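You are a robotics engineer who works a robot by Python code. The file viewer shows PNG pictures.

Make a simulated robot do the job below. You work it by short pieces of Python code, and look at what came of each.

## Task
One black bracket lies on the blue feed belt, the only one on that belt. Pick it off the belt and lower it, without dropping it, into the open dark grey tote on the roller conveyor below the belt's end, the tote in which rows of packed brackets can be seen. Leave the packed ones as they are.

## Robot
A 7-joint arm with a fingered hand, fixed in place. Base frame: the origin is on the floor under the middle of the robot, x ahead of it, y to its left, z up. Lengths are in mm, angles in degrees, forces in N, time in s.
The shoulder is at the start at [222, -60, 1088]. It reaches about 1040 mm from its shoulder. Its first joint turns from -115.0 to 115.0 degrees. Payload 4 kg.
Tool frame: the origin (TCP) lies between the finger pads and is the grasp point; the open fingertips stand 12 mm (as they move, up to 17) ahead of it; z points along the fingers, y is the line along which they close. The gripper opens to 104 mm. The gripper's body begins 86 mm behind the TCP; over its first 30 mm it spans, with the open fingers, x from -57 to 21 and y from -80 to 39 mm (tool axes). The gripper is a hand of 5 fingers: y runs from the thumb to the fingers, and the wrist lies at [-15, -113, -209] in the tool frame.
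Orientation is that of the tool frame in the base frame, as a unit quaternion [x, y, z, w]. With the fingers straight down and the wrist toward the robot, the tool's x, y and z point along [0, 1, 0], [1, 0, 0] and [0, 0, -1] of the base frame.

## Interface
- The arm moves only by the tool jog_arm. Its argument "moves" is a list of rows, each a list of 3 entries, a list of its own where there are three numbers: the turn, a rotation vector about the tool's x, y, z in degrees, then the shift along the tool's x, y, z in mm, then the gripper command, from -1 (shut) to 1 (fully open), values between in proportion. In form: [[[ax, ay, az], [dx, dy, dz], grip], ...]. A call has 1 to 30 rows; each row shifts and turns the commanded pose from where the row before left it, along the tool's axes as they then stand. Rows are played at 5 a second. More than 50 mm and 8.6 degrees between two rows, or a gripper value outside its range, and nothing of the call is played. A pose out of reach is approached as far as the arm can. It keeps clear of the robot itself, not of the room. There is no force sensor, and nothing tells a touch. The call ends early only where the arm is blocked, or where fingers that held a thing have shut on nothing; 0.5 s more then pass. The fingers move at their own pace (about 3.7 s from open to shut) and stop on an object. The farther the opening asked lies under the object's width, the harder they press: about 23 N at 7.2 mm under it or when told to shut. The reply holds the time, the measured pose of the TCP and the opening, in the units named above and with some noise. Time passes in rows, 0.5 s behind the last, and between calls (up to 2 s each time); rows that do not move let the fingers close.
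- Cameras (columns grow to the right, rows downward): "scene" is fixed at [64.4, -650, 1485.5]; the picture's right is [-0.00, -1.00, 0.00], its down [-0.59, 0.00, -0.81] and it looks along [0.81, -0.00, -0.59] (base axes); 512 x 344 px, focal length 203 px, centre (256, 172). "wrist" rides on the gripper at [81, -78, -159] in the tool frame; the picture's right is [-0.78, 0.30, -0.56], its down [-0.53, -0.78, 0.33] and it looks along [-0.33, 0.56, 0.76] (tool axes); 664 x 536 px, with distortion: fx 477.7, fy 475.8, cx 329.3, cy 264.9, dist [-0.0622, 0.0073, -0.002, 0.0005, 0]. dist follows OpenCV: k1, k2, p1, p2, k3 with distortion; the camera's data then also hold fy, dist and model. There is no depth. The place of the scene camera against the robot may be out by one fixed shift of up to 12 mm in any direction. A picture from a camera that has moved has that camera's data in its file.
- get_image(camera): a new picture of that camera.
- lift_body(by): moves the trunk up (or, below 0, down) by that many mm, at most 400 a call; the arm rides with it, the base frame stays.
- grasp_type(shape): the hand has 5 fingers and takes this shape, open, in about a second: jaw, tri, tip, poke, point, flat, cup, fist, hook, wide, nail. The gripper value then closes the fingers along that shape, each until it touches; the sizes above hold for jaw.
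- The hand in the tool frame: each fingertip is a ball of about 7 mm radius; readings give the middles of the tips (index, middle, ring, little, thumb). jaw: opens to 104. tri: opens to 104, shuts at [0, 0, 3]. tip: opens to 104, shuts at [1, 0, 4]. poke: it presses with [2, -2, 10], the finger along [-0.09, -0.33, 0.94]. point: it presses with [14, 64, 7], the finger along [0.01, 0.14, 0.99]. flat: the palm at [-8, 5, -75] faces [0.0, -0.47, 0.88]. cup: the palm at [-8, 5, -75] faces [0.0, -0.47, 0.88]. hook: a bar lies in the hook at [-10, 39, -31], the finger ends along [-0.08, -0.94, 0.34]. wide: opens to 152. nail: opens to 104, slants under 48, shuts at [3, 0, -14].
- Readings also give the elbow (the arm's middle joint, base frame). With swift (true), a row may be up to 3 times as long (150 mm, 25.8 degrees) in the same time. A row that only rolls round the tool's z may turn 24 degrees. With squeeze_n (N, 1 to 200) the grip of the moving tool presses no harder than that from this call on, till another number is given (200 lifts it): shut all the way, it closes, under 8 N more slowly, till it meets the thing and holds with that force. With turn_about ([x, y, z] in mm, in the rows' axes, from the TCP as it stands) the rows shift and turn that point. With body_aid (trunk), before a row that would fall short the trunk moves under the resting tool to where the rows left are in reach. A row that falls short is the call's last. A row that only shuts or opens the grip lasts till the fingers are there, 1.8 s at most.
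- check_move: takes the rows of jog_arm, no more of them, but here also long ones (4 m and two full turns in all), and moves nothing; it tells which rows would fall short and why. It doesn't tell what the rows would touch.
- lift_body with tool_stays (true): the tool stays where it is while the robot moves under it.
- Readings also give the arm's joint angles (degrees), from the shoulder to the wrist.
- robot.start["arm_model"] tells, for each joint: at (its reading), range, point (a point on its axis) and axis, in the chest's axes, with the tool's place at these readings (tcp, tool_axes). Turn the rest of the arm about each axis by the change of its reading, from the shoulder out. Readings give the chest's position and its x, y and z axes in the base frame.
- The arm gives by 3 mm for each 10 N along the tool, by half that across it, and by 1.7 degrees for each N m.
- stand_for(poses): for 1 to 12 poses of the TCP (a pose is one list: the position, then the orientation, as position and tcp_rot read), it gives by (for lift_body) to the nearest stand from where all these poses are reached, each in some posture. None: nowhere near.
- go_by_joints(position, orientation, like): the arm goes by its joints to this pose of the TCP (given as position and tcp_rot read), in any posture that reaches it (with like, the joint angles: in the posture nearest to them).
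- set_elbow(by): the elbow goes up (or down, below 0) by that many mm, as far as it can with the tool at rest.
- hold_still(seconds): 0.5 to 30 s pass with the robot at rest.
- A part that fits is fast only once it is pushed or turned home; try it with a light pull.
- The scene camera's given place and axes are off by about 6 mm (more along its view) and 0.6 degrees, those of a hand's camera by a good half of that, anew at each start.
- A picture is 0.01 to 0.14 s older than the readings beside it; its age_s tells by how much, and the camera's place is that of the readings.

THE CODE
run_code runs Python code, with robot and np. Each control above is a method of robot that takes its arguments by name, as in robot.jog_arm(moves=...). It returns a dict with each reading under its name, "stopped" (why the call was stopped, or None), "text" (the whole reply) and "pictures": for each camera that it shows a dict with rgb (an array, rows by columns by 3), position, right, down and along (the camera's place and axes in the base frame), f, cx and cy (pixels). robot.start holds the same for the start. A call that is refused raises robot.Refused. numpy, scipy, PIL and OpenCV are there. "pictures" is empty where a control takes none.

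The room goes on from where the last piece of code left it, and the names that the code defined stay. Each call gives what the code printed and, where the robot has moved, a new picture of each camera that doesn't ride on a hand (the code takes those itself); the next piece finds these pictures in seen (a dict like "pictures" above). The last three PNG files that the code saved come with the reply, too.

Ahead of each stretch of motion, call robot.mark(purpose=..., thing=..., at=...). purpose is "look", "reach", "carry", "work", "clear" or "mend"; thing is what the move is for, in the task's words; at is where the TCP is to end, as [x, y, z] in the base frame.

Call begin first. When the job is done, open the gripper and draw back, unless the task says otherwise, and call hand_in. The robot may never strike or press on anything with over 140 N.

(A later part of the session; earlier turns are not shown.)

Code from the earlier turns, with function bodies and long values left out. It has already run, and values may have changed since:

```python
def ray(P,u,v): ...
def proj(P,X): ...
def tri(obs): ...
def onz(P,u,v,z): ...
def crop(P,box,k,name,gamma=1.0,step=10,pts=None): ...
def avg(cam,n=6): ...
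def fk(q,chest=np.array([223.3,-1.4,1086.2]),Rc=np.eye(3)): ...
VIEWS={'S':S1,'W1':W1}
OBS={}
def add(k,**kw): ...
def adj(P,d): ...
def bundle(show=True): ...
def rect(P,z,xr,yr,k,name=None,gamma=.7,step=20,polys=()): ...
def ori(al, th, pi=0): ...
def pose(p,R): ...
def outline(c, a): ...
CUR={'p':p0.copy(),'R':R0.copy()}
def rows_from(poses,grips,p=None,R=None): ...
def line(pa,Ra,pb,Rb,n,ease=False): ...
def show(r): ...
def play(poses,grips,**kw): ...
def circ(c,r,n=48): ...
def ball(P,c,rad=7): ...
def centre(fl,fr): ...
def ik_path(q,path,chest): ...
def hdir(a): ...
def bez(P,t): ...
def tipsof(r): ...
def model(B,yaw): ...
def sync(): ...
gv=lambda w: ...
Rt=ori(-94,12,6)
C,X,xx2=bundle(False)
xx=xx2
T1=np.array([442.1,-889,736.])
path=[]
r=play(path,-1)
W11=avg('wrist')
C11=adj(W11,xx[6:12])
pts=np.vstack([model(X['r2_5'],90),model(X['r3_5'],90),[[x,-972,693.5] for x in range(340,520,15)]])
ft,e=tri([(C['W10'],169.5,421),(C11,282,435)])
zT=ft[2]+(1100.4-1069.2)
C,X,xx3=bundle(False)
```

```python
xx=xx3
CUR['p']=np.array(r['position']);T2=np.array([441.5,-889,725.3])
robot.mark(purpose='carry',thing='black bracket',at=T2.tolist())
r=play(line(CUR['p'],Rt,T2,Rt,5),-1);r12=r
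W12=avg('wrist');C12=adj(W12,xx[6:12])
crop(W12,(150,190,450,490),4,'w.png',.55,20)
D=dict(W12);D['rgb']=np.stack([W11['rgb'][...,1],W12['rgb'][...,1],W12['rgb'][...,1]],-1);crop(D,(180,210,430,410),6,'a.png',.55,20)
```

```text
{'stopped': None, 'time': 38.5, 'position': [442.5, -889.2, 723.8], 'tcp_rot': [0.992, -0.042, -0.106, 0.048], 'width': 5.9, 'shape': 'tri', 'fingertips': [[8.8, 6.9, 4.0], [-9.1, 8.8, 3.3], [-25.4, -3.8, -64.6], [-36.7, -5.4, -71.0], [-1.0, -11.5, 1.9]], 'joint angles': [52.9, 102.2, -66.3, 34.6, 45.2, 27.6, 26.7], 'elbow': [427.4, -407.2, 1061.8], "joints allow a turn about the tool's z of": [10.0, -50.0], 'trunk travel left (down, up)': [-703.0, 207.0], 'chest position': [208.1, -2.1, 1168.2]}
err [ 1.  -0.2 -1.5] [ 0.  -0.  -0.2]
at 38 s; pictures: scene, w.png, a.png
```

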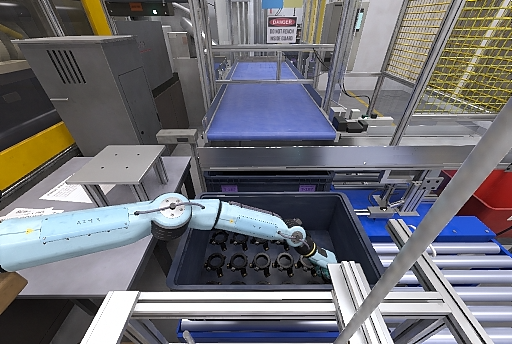

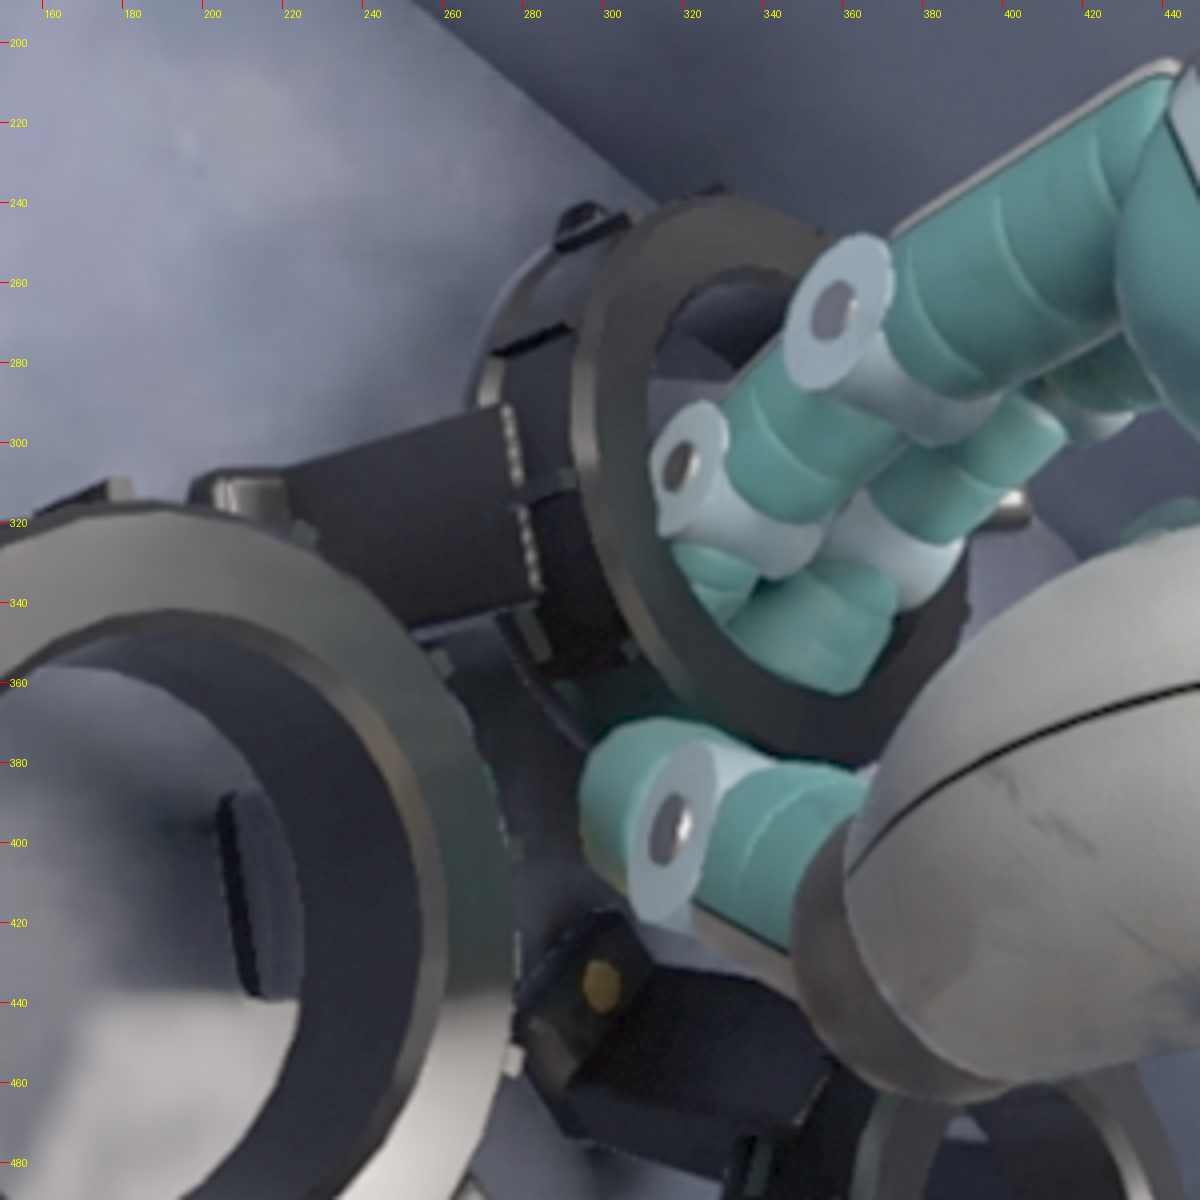

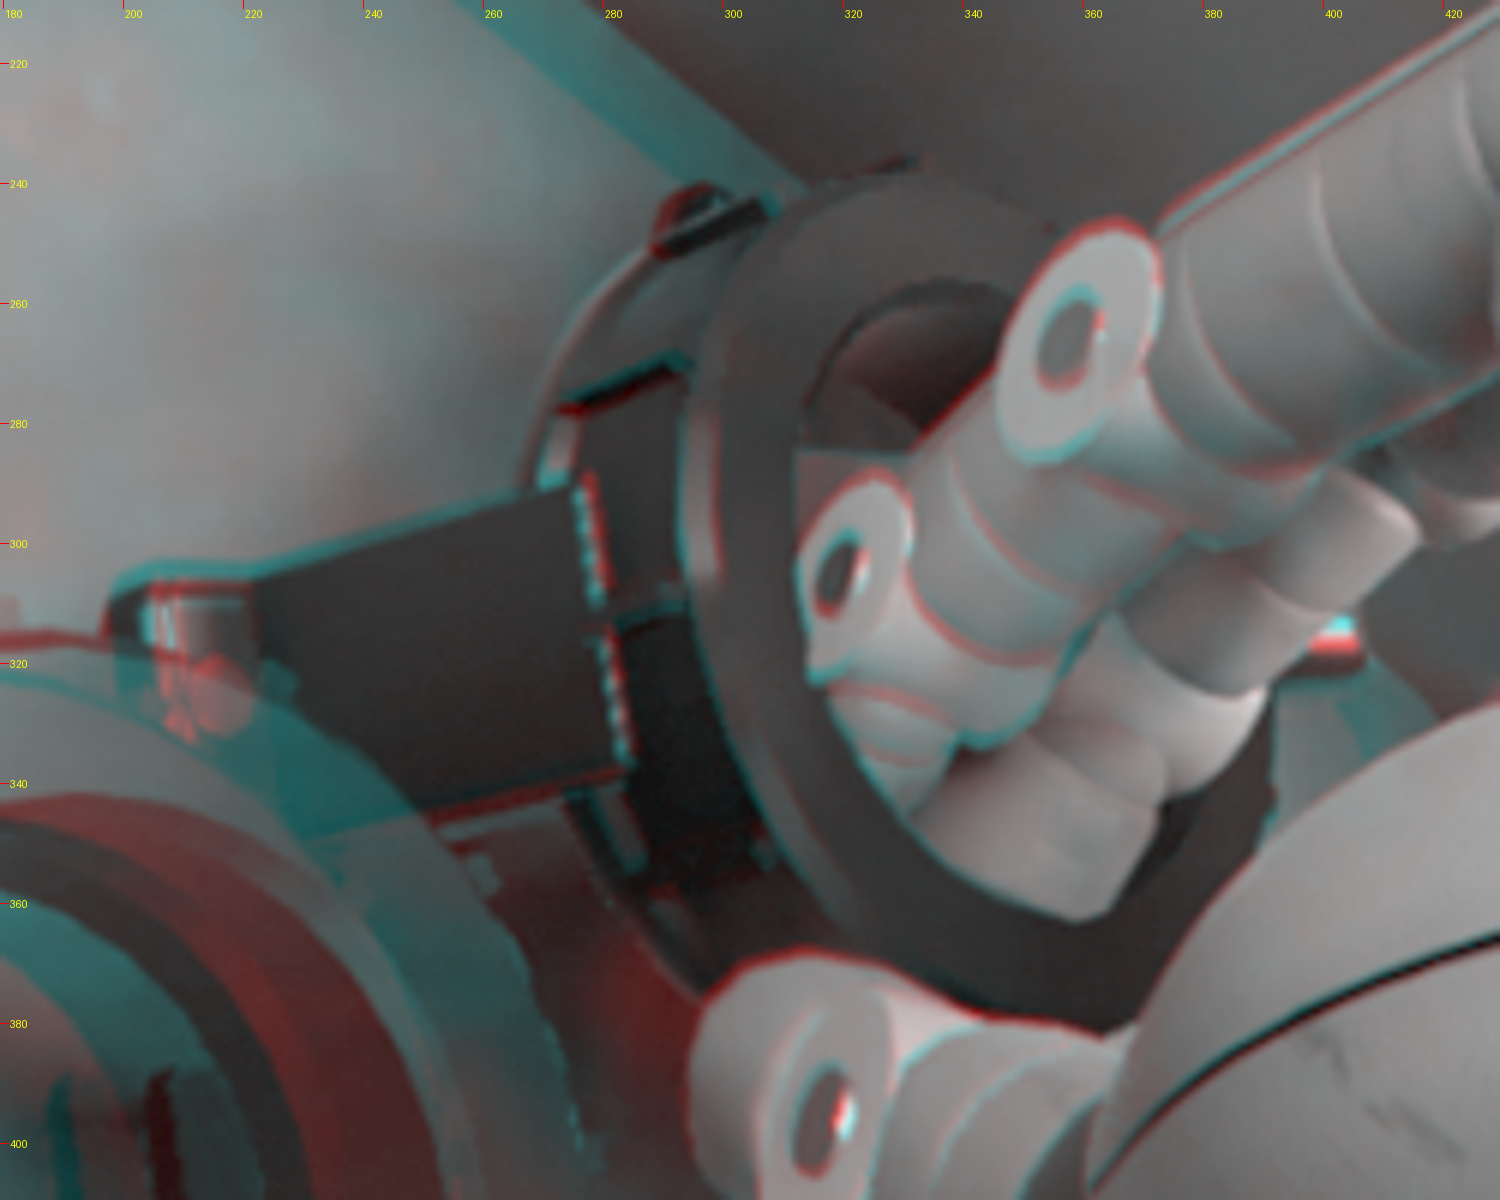

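```python
CUR['p']=np.array(r['position']);E=np.array([470,-830,1010.])
robot.mark(purpose='clear',thing='black bracket',at=E.tolist())
r=play([(CUR['p'],Rt)],gv(24))
W13=avg('wrist');crop(W13,(150,190,450,490),4,'w.png',.55,20)
```

```text
{'stopped': None, 'time': 40.2, 'position': [442.2, -889.3, 723.9], 'tcp_rot': [0.992, -0.042, -0.106, 0.048], 'width': 23.9, 'shape': 'tri', 'fingertips': [[9.2, 18.7, 4.3], [-8.5, 19.0, 2.3], [-24.6, -7.2, -55.4], [-36.9, -6.4, -62.8], [0.4, -20.1, 2.6]], 'joint angles': [52.9, 102.2, -66.3, 34.6, 45.3, 27.6, 26.7], 'elbow': [427.4, -407.2, 1061.8], "joints allow a turn about the tool's z of": [10.0, -50.0], 'trunk travel left (down, up)': [-703.0, 207.0], 'chest position': [208.1, -2.0, 1168.2]}
err [-0.3 -0.1  0.1] [ 0.  -0.  -0.2]
at 40 s; pictures: scene, w.png
```

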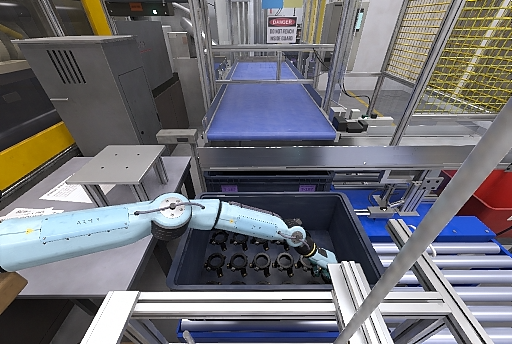

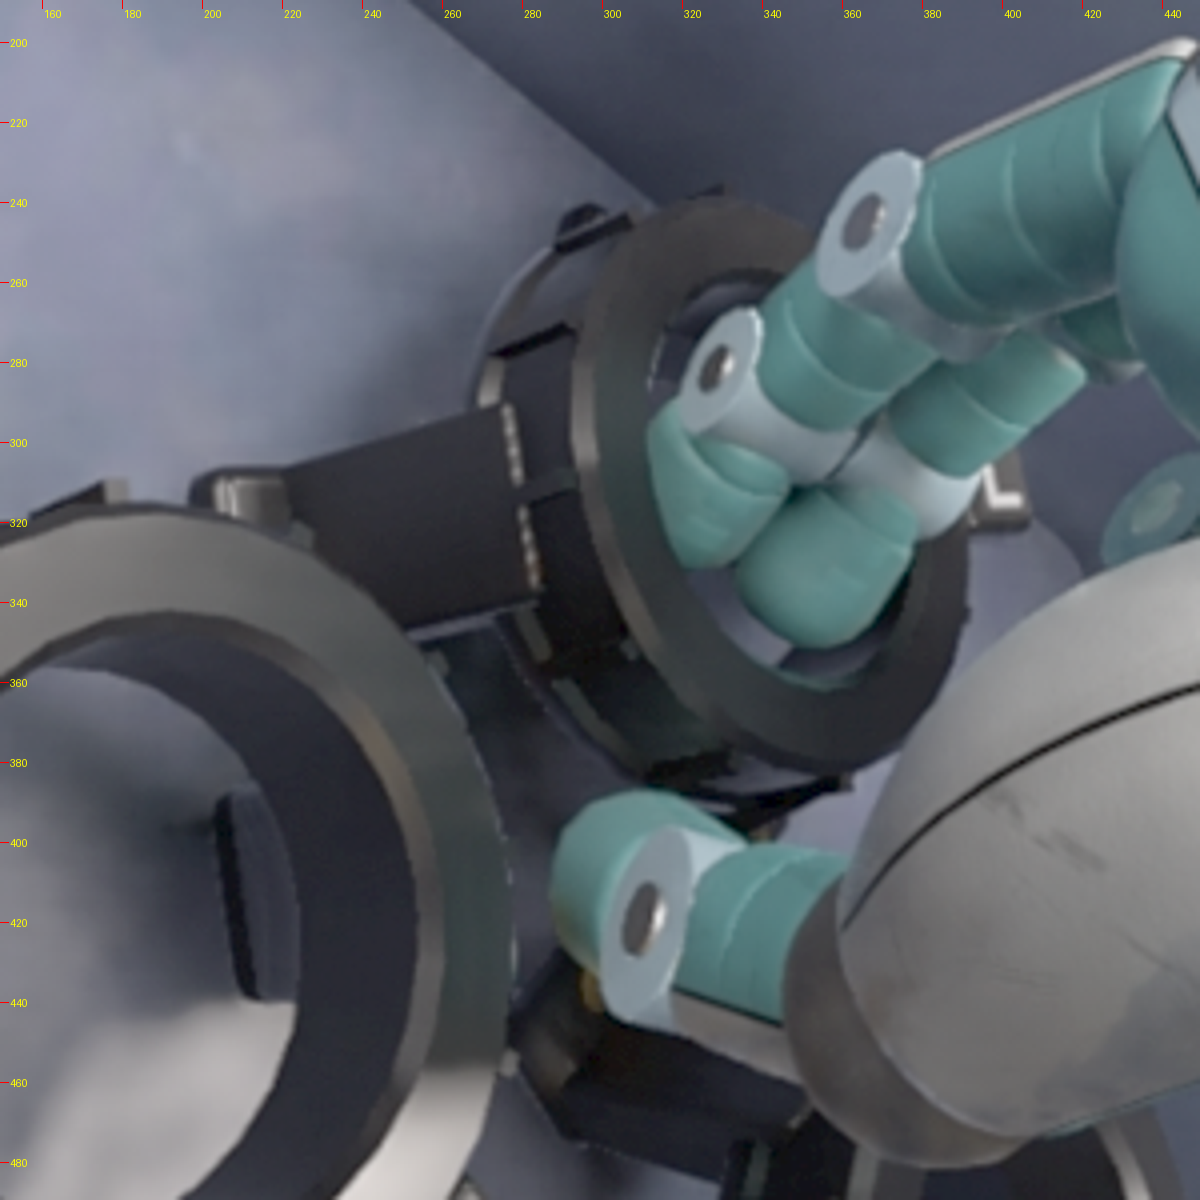

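```python
p=CUR['p'].copy();E=np.array([490,-800,1030.])
robot.mark(purpose='clear',thing='black bracket',at=E.tolist())
path=[(p+[0,0,z],Rt) for z in(4,12,24,40)]
path+=[(bez([p+[0,0,40],p+[0,0,130],E+[-15,-30,-90],E],t),Rt) for t in(.08,.17,.27,.37,.47,.57,.67,.76,.84,.91,.96,.99,1)]
gr=[gv(24)]*5+list(np.linspace(gv(28),1,12))
r=play(path,gr)
S14=avg('scene');W14=avg('wrist');C14=adj(W14,xx[6:12])
crop(W14,(0,0,664,536),2,'w.png',.65,40);crop(S14,(150,130,400,344),6,'s.png',.7,10)
rect(C14,731,(320,680),(-1000,-680),3,'b.png',.6,20,polys=[circ([x,-842,731],32)[:,:2] for x in(384,495,606)])
```

```text
{'stopped': None, 'time': 44.2, 'position': [490.3, -799.9, 1030.9], 'tcp_rot': [0.992, -0.042, -0.106, 0.048], 'width': 93.1, 'shape': 'tri', 'fingertips': [[9.2, 53.0, 3.8], [-8.4, 53.1, 4.0], [-24.6, -7.2, -55.4], [-36.2, -8.1, -62.1], [0.2, -55.3, 2.9]], 'joint angles': [30.9, 68.5, -65.8, 73.8, 45.8, 31.7, 5.0], 'elbow': [533.3, -297.8, 1307.7], "joints allow a turn about the tool's z of": [70.0, -110.0], 'trunk travel left (down, up)': [-703.0, 207.0], 'chest position': [208.2, -1.7, 1168.3]}
err [0.3 0.1 0.9] [ 0.  -0.  -0.2]
at 45 s; pictures: scene, w.png, s.png, b.png
```

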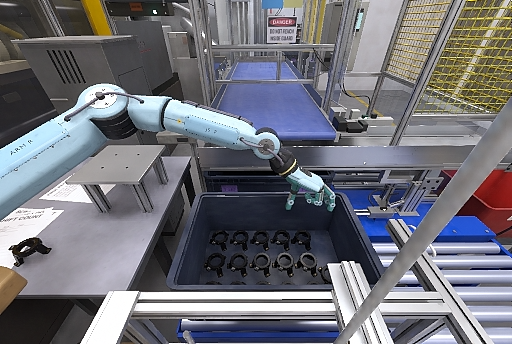

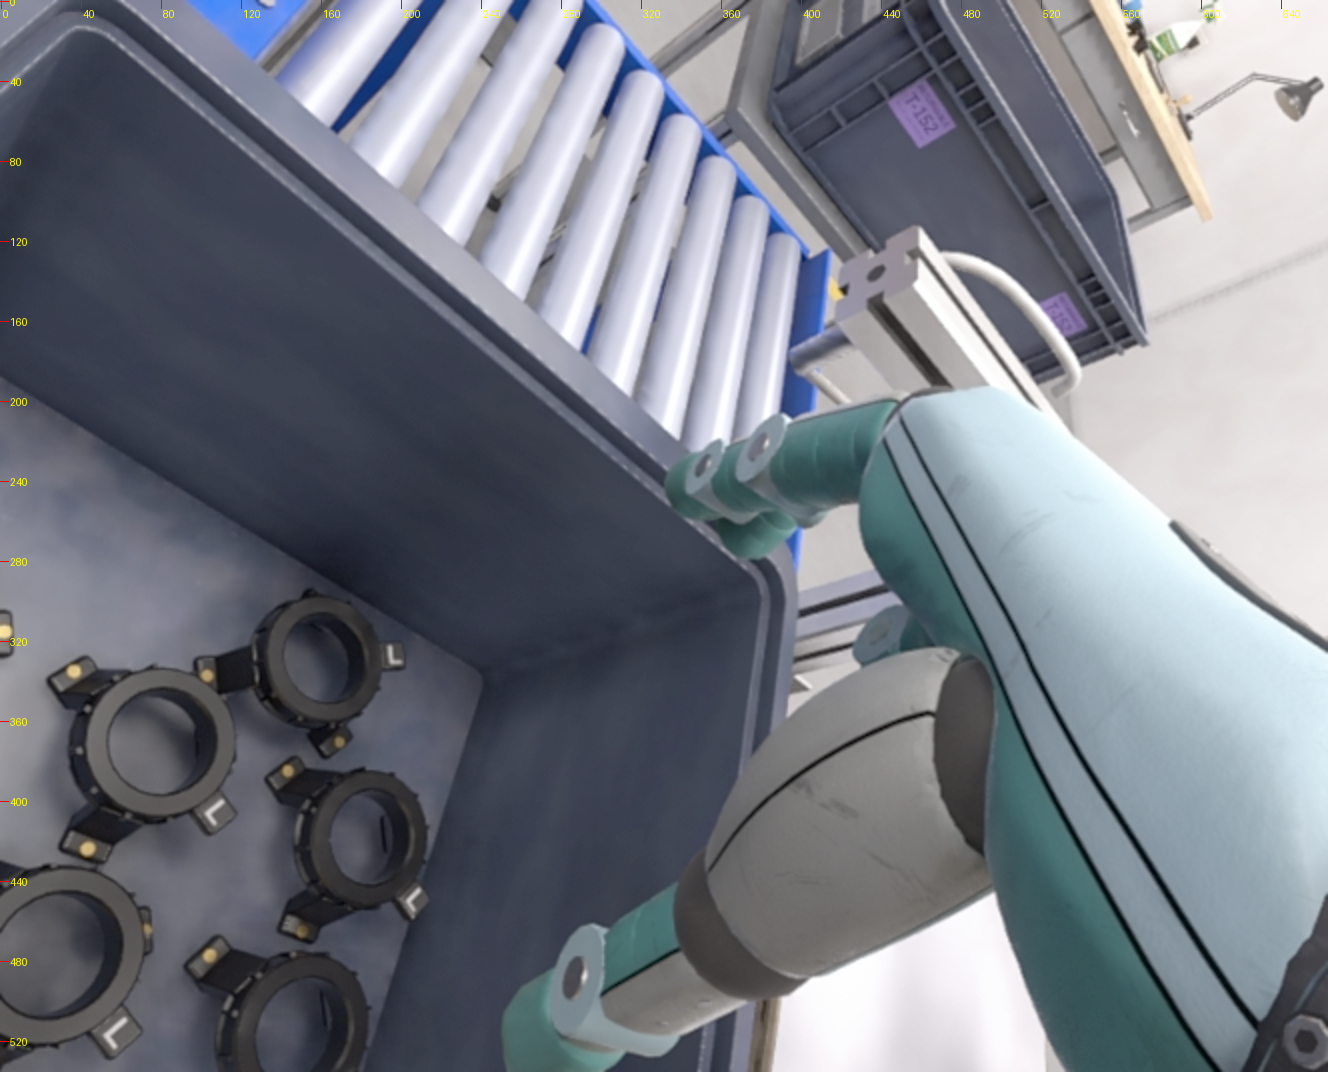

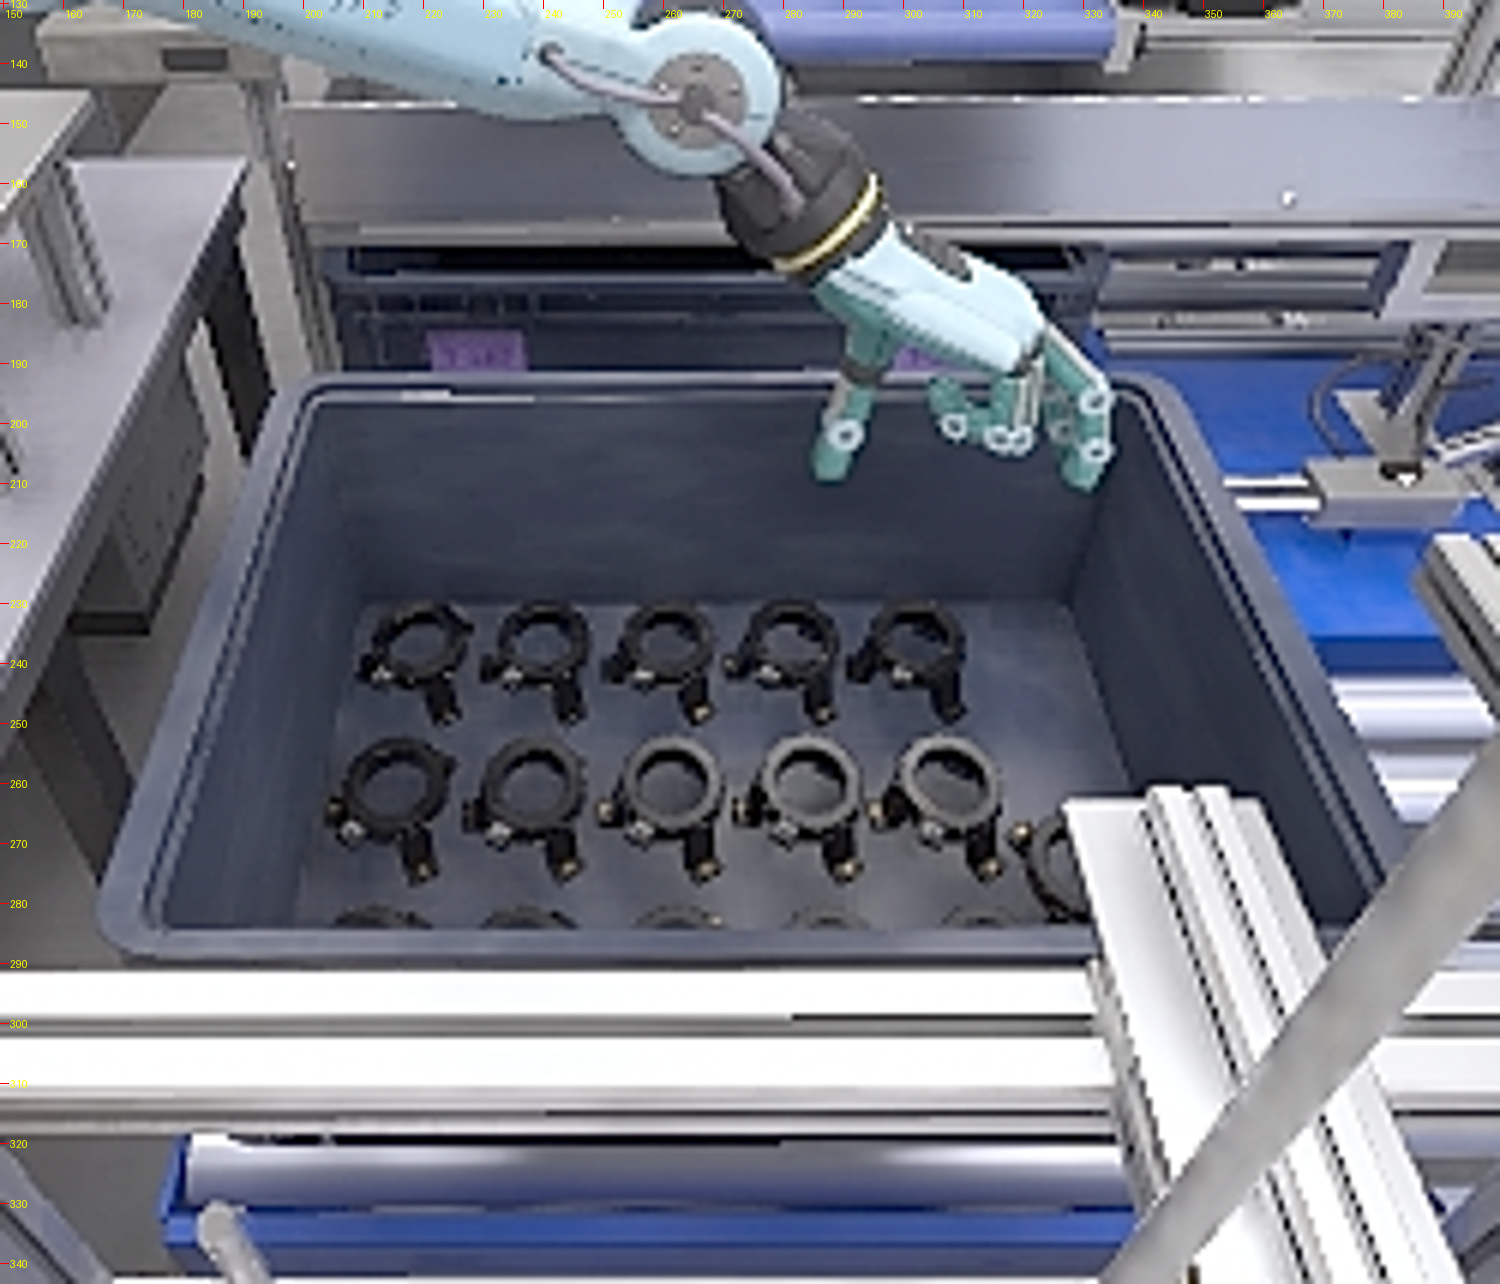

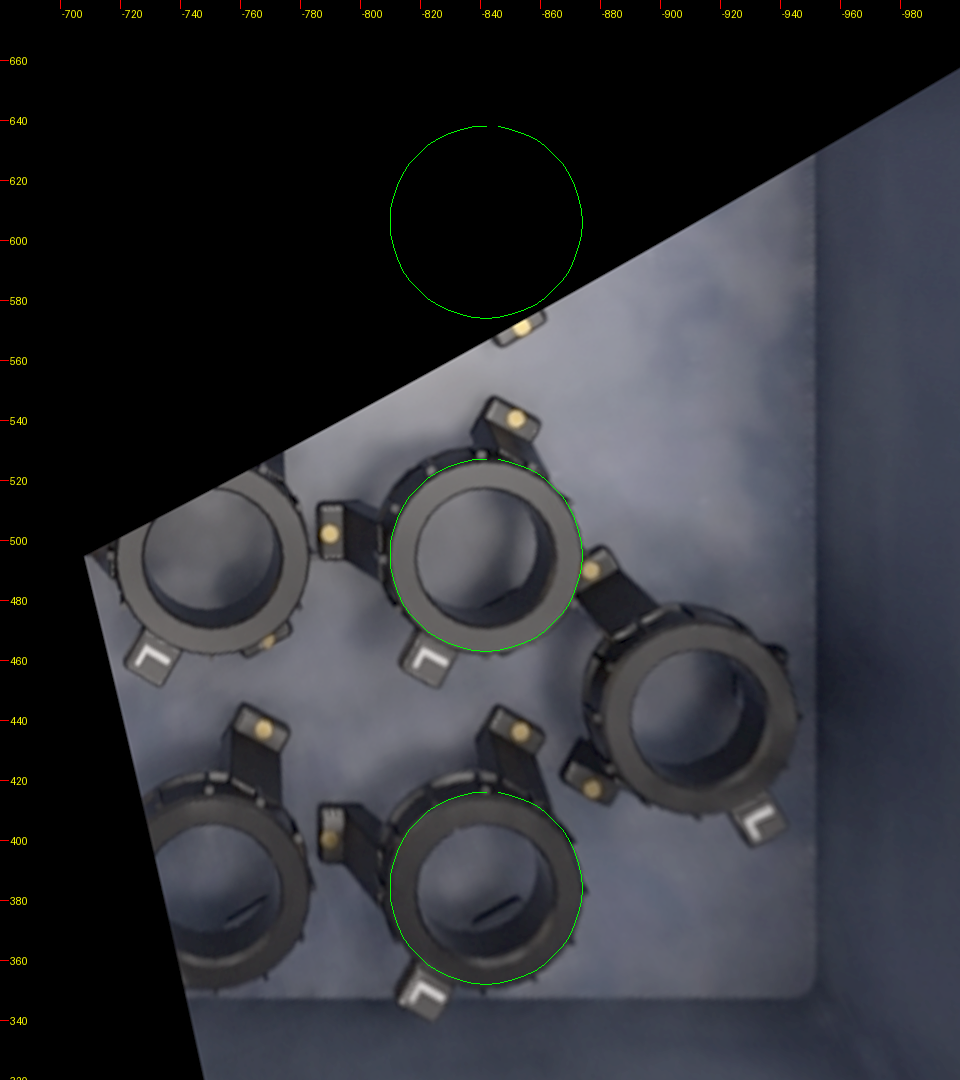

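Request:
hand_in()

```text
Handed in.
```

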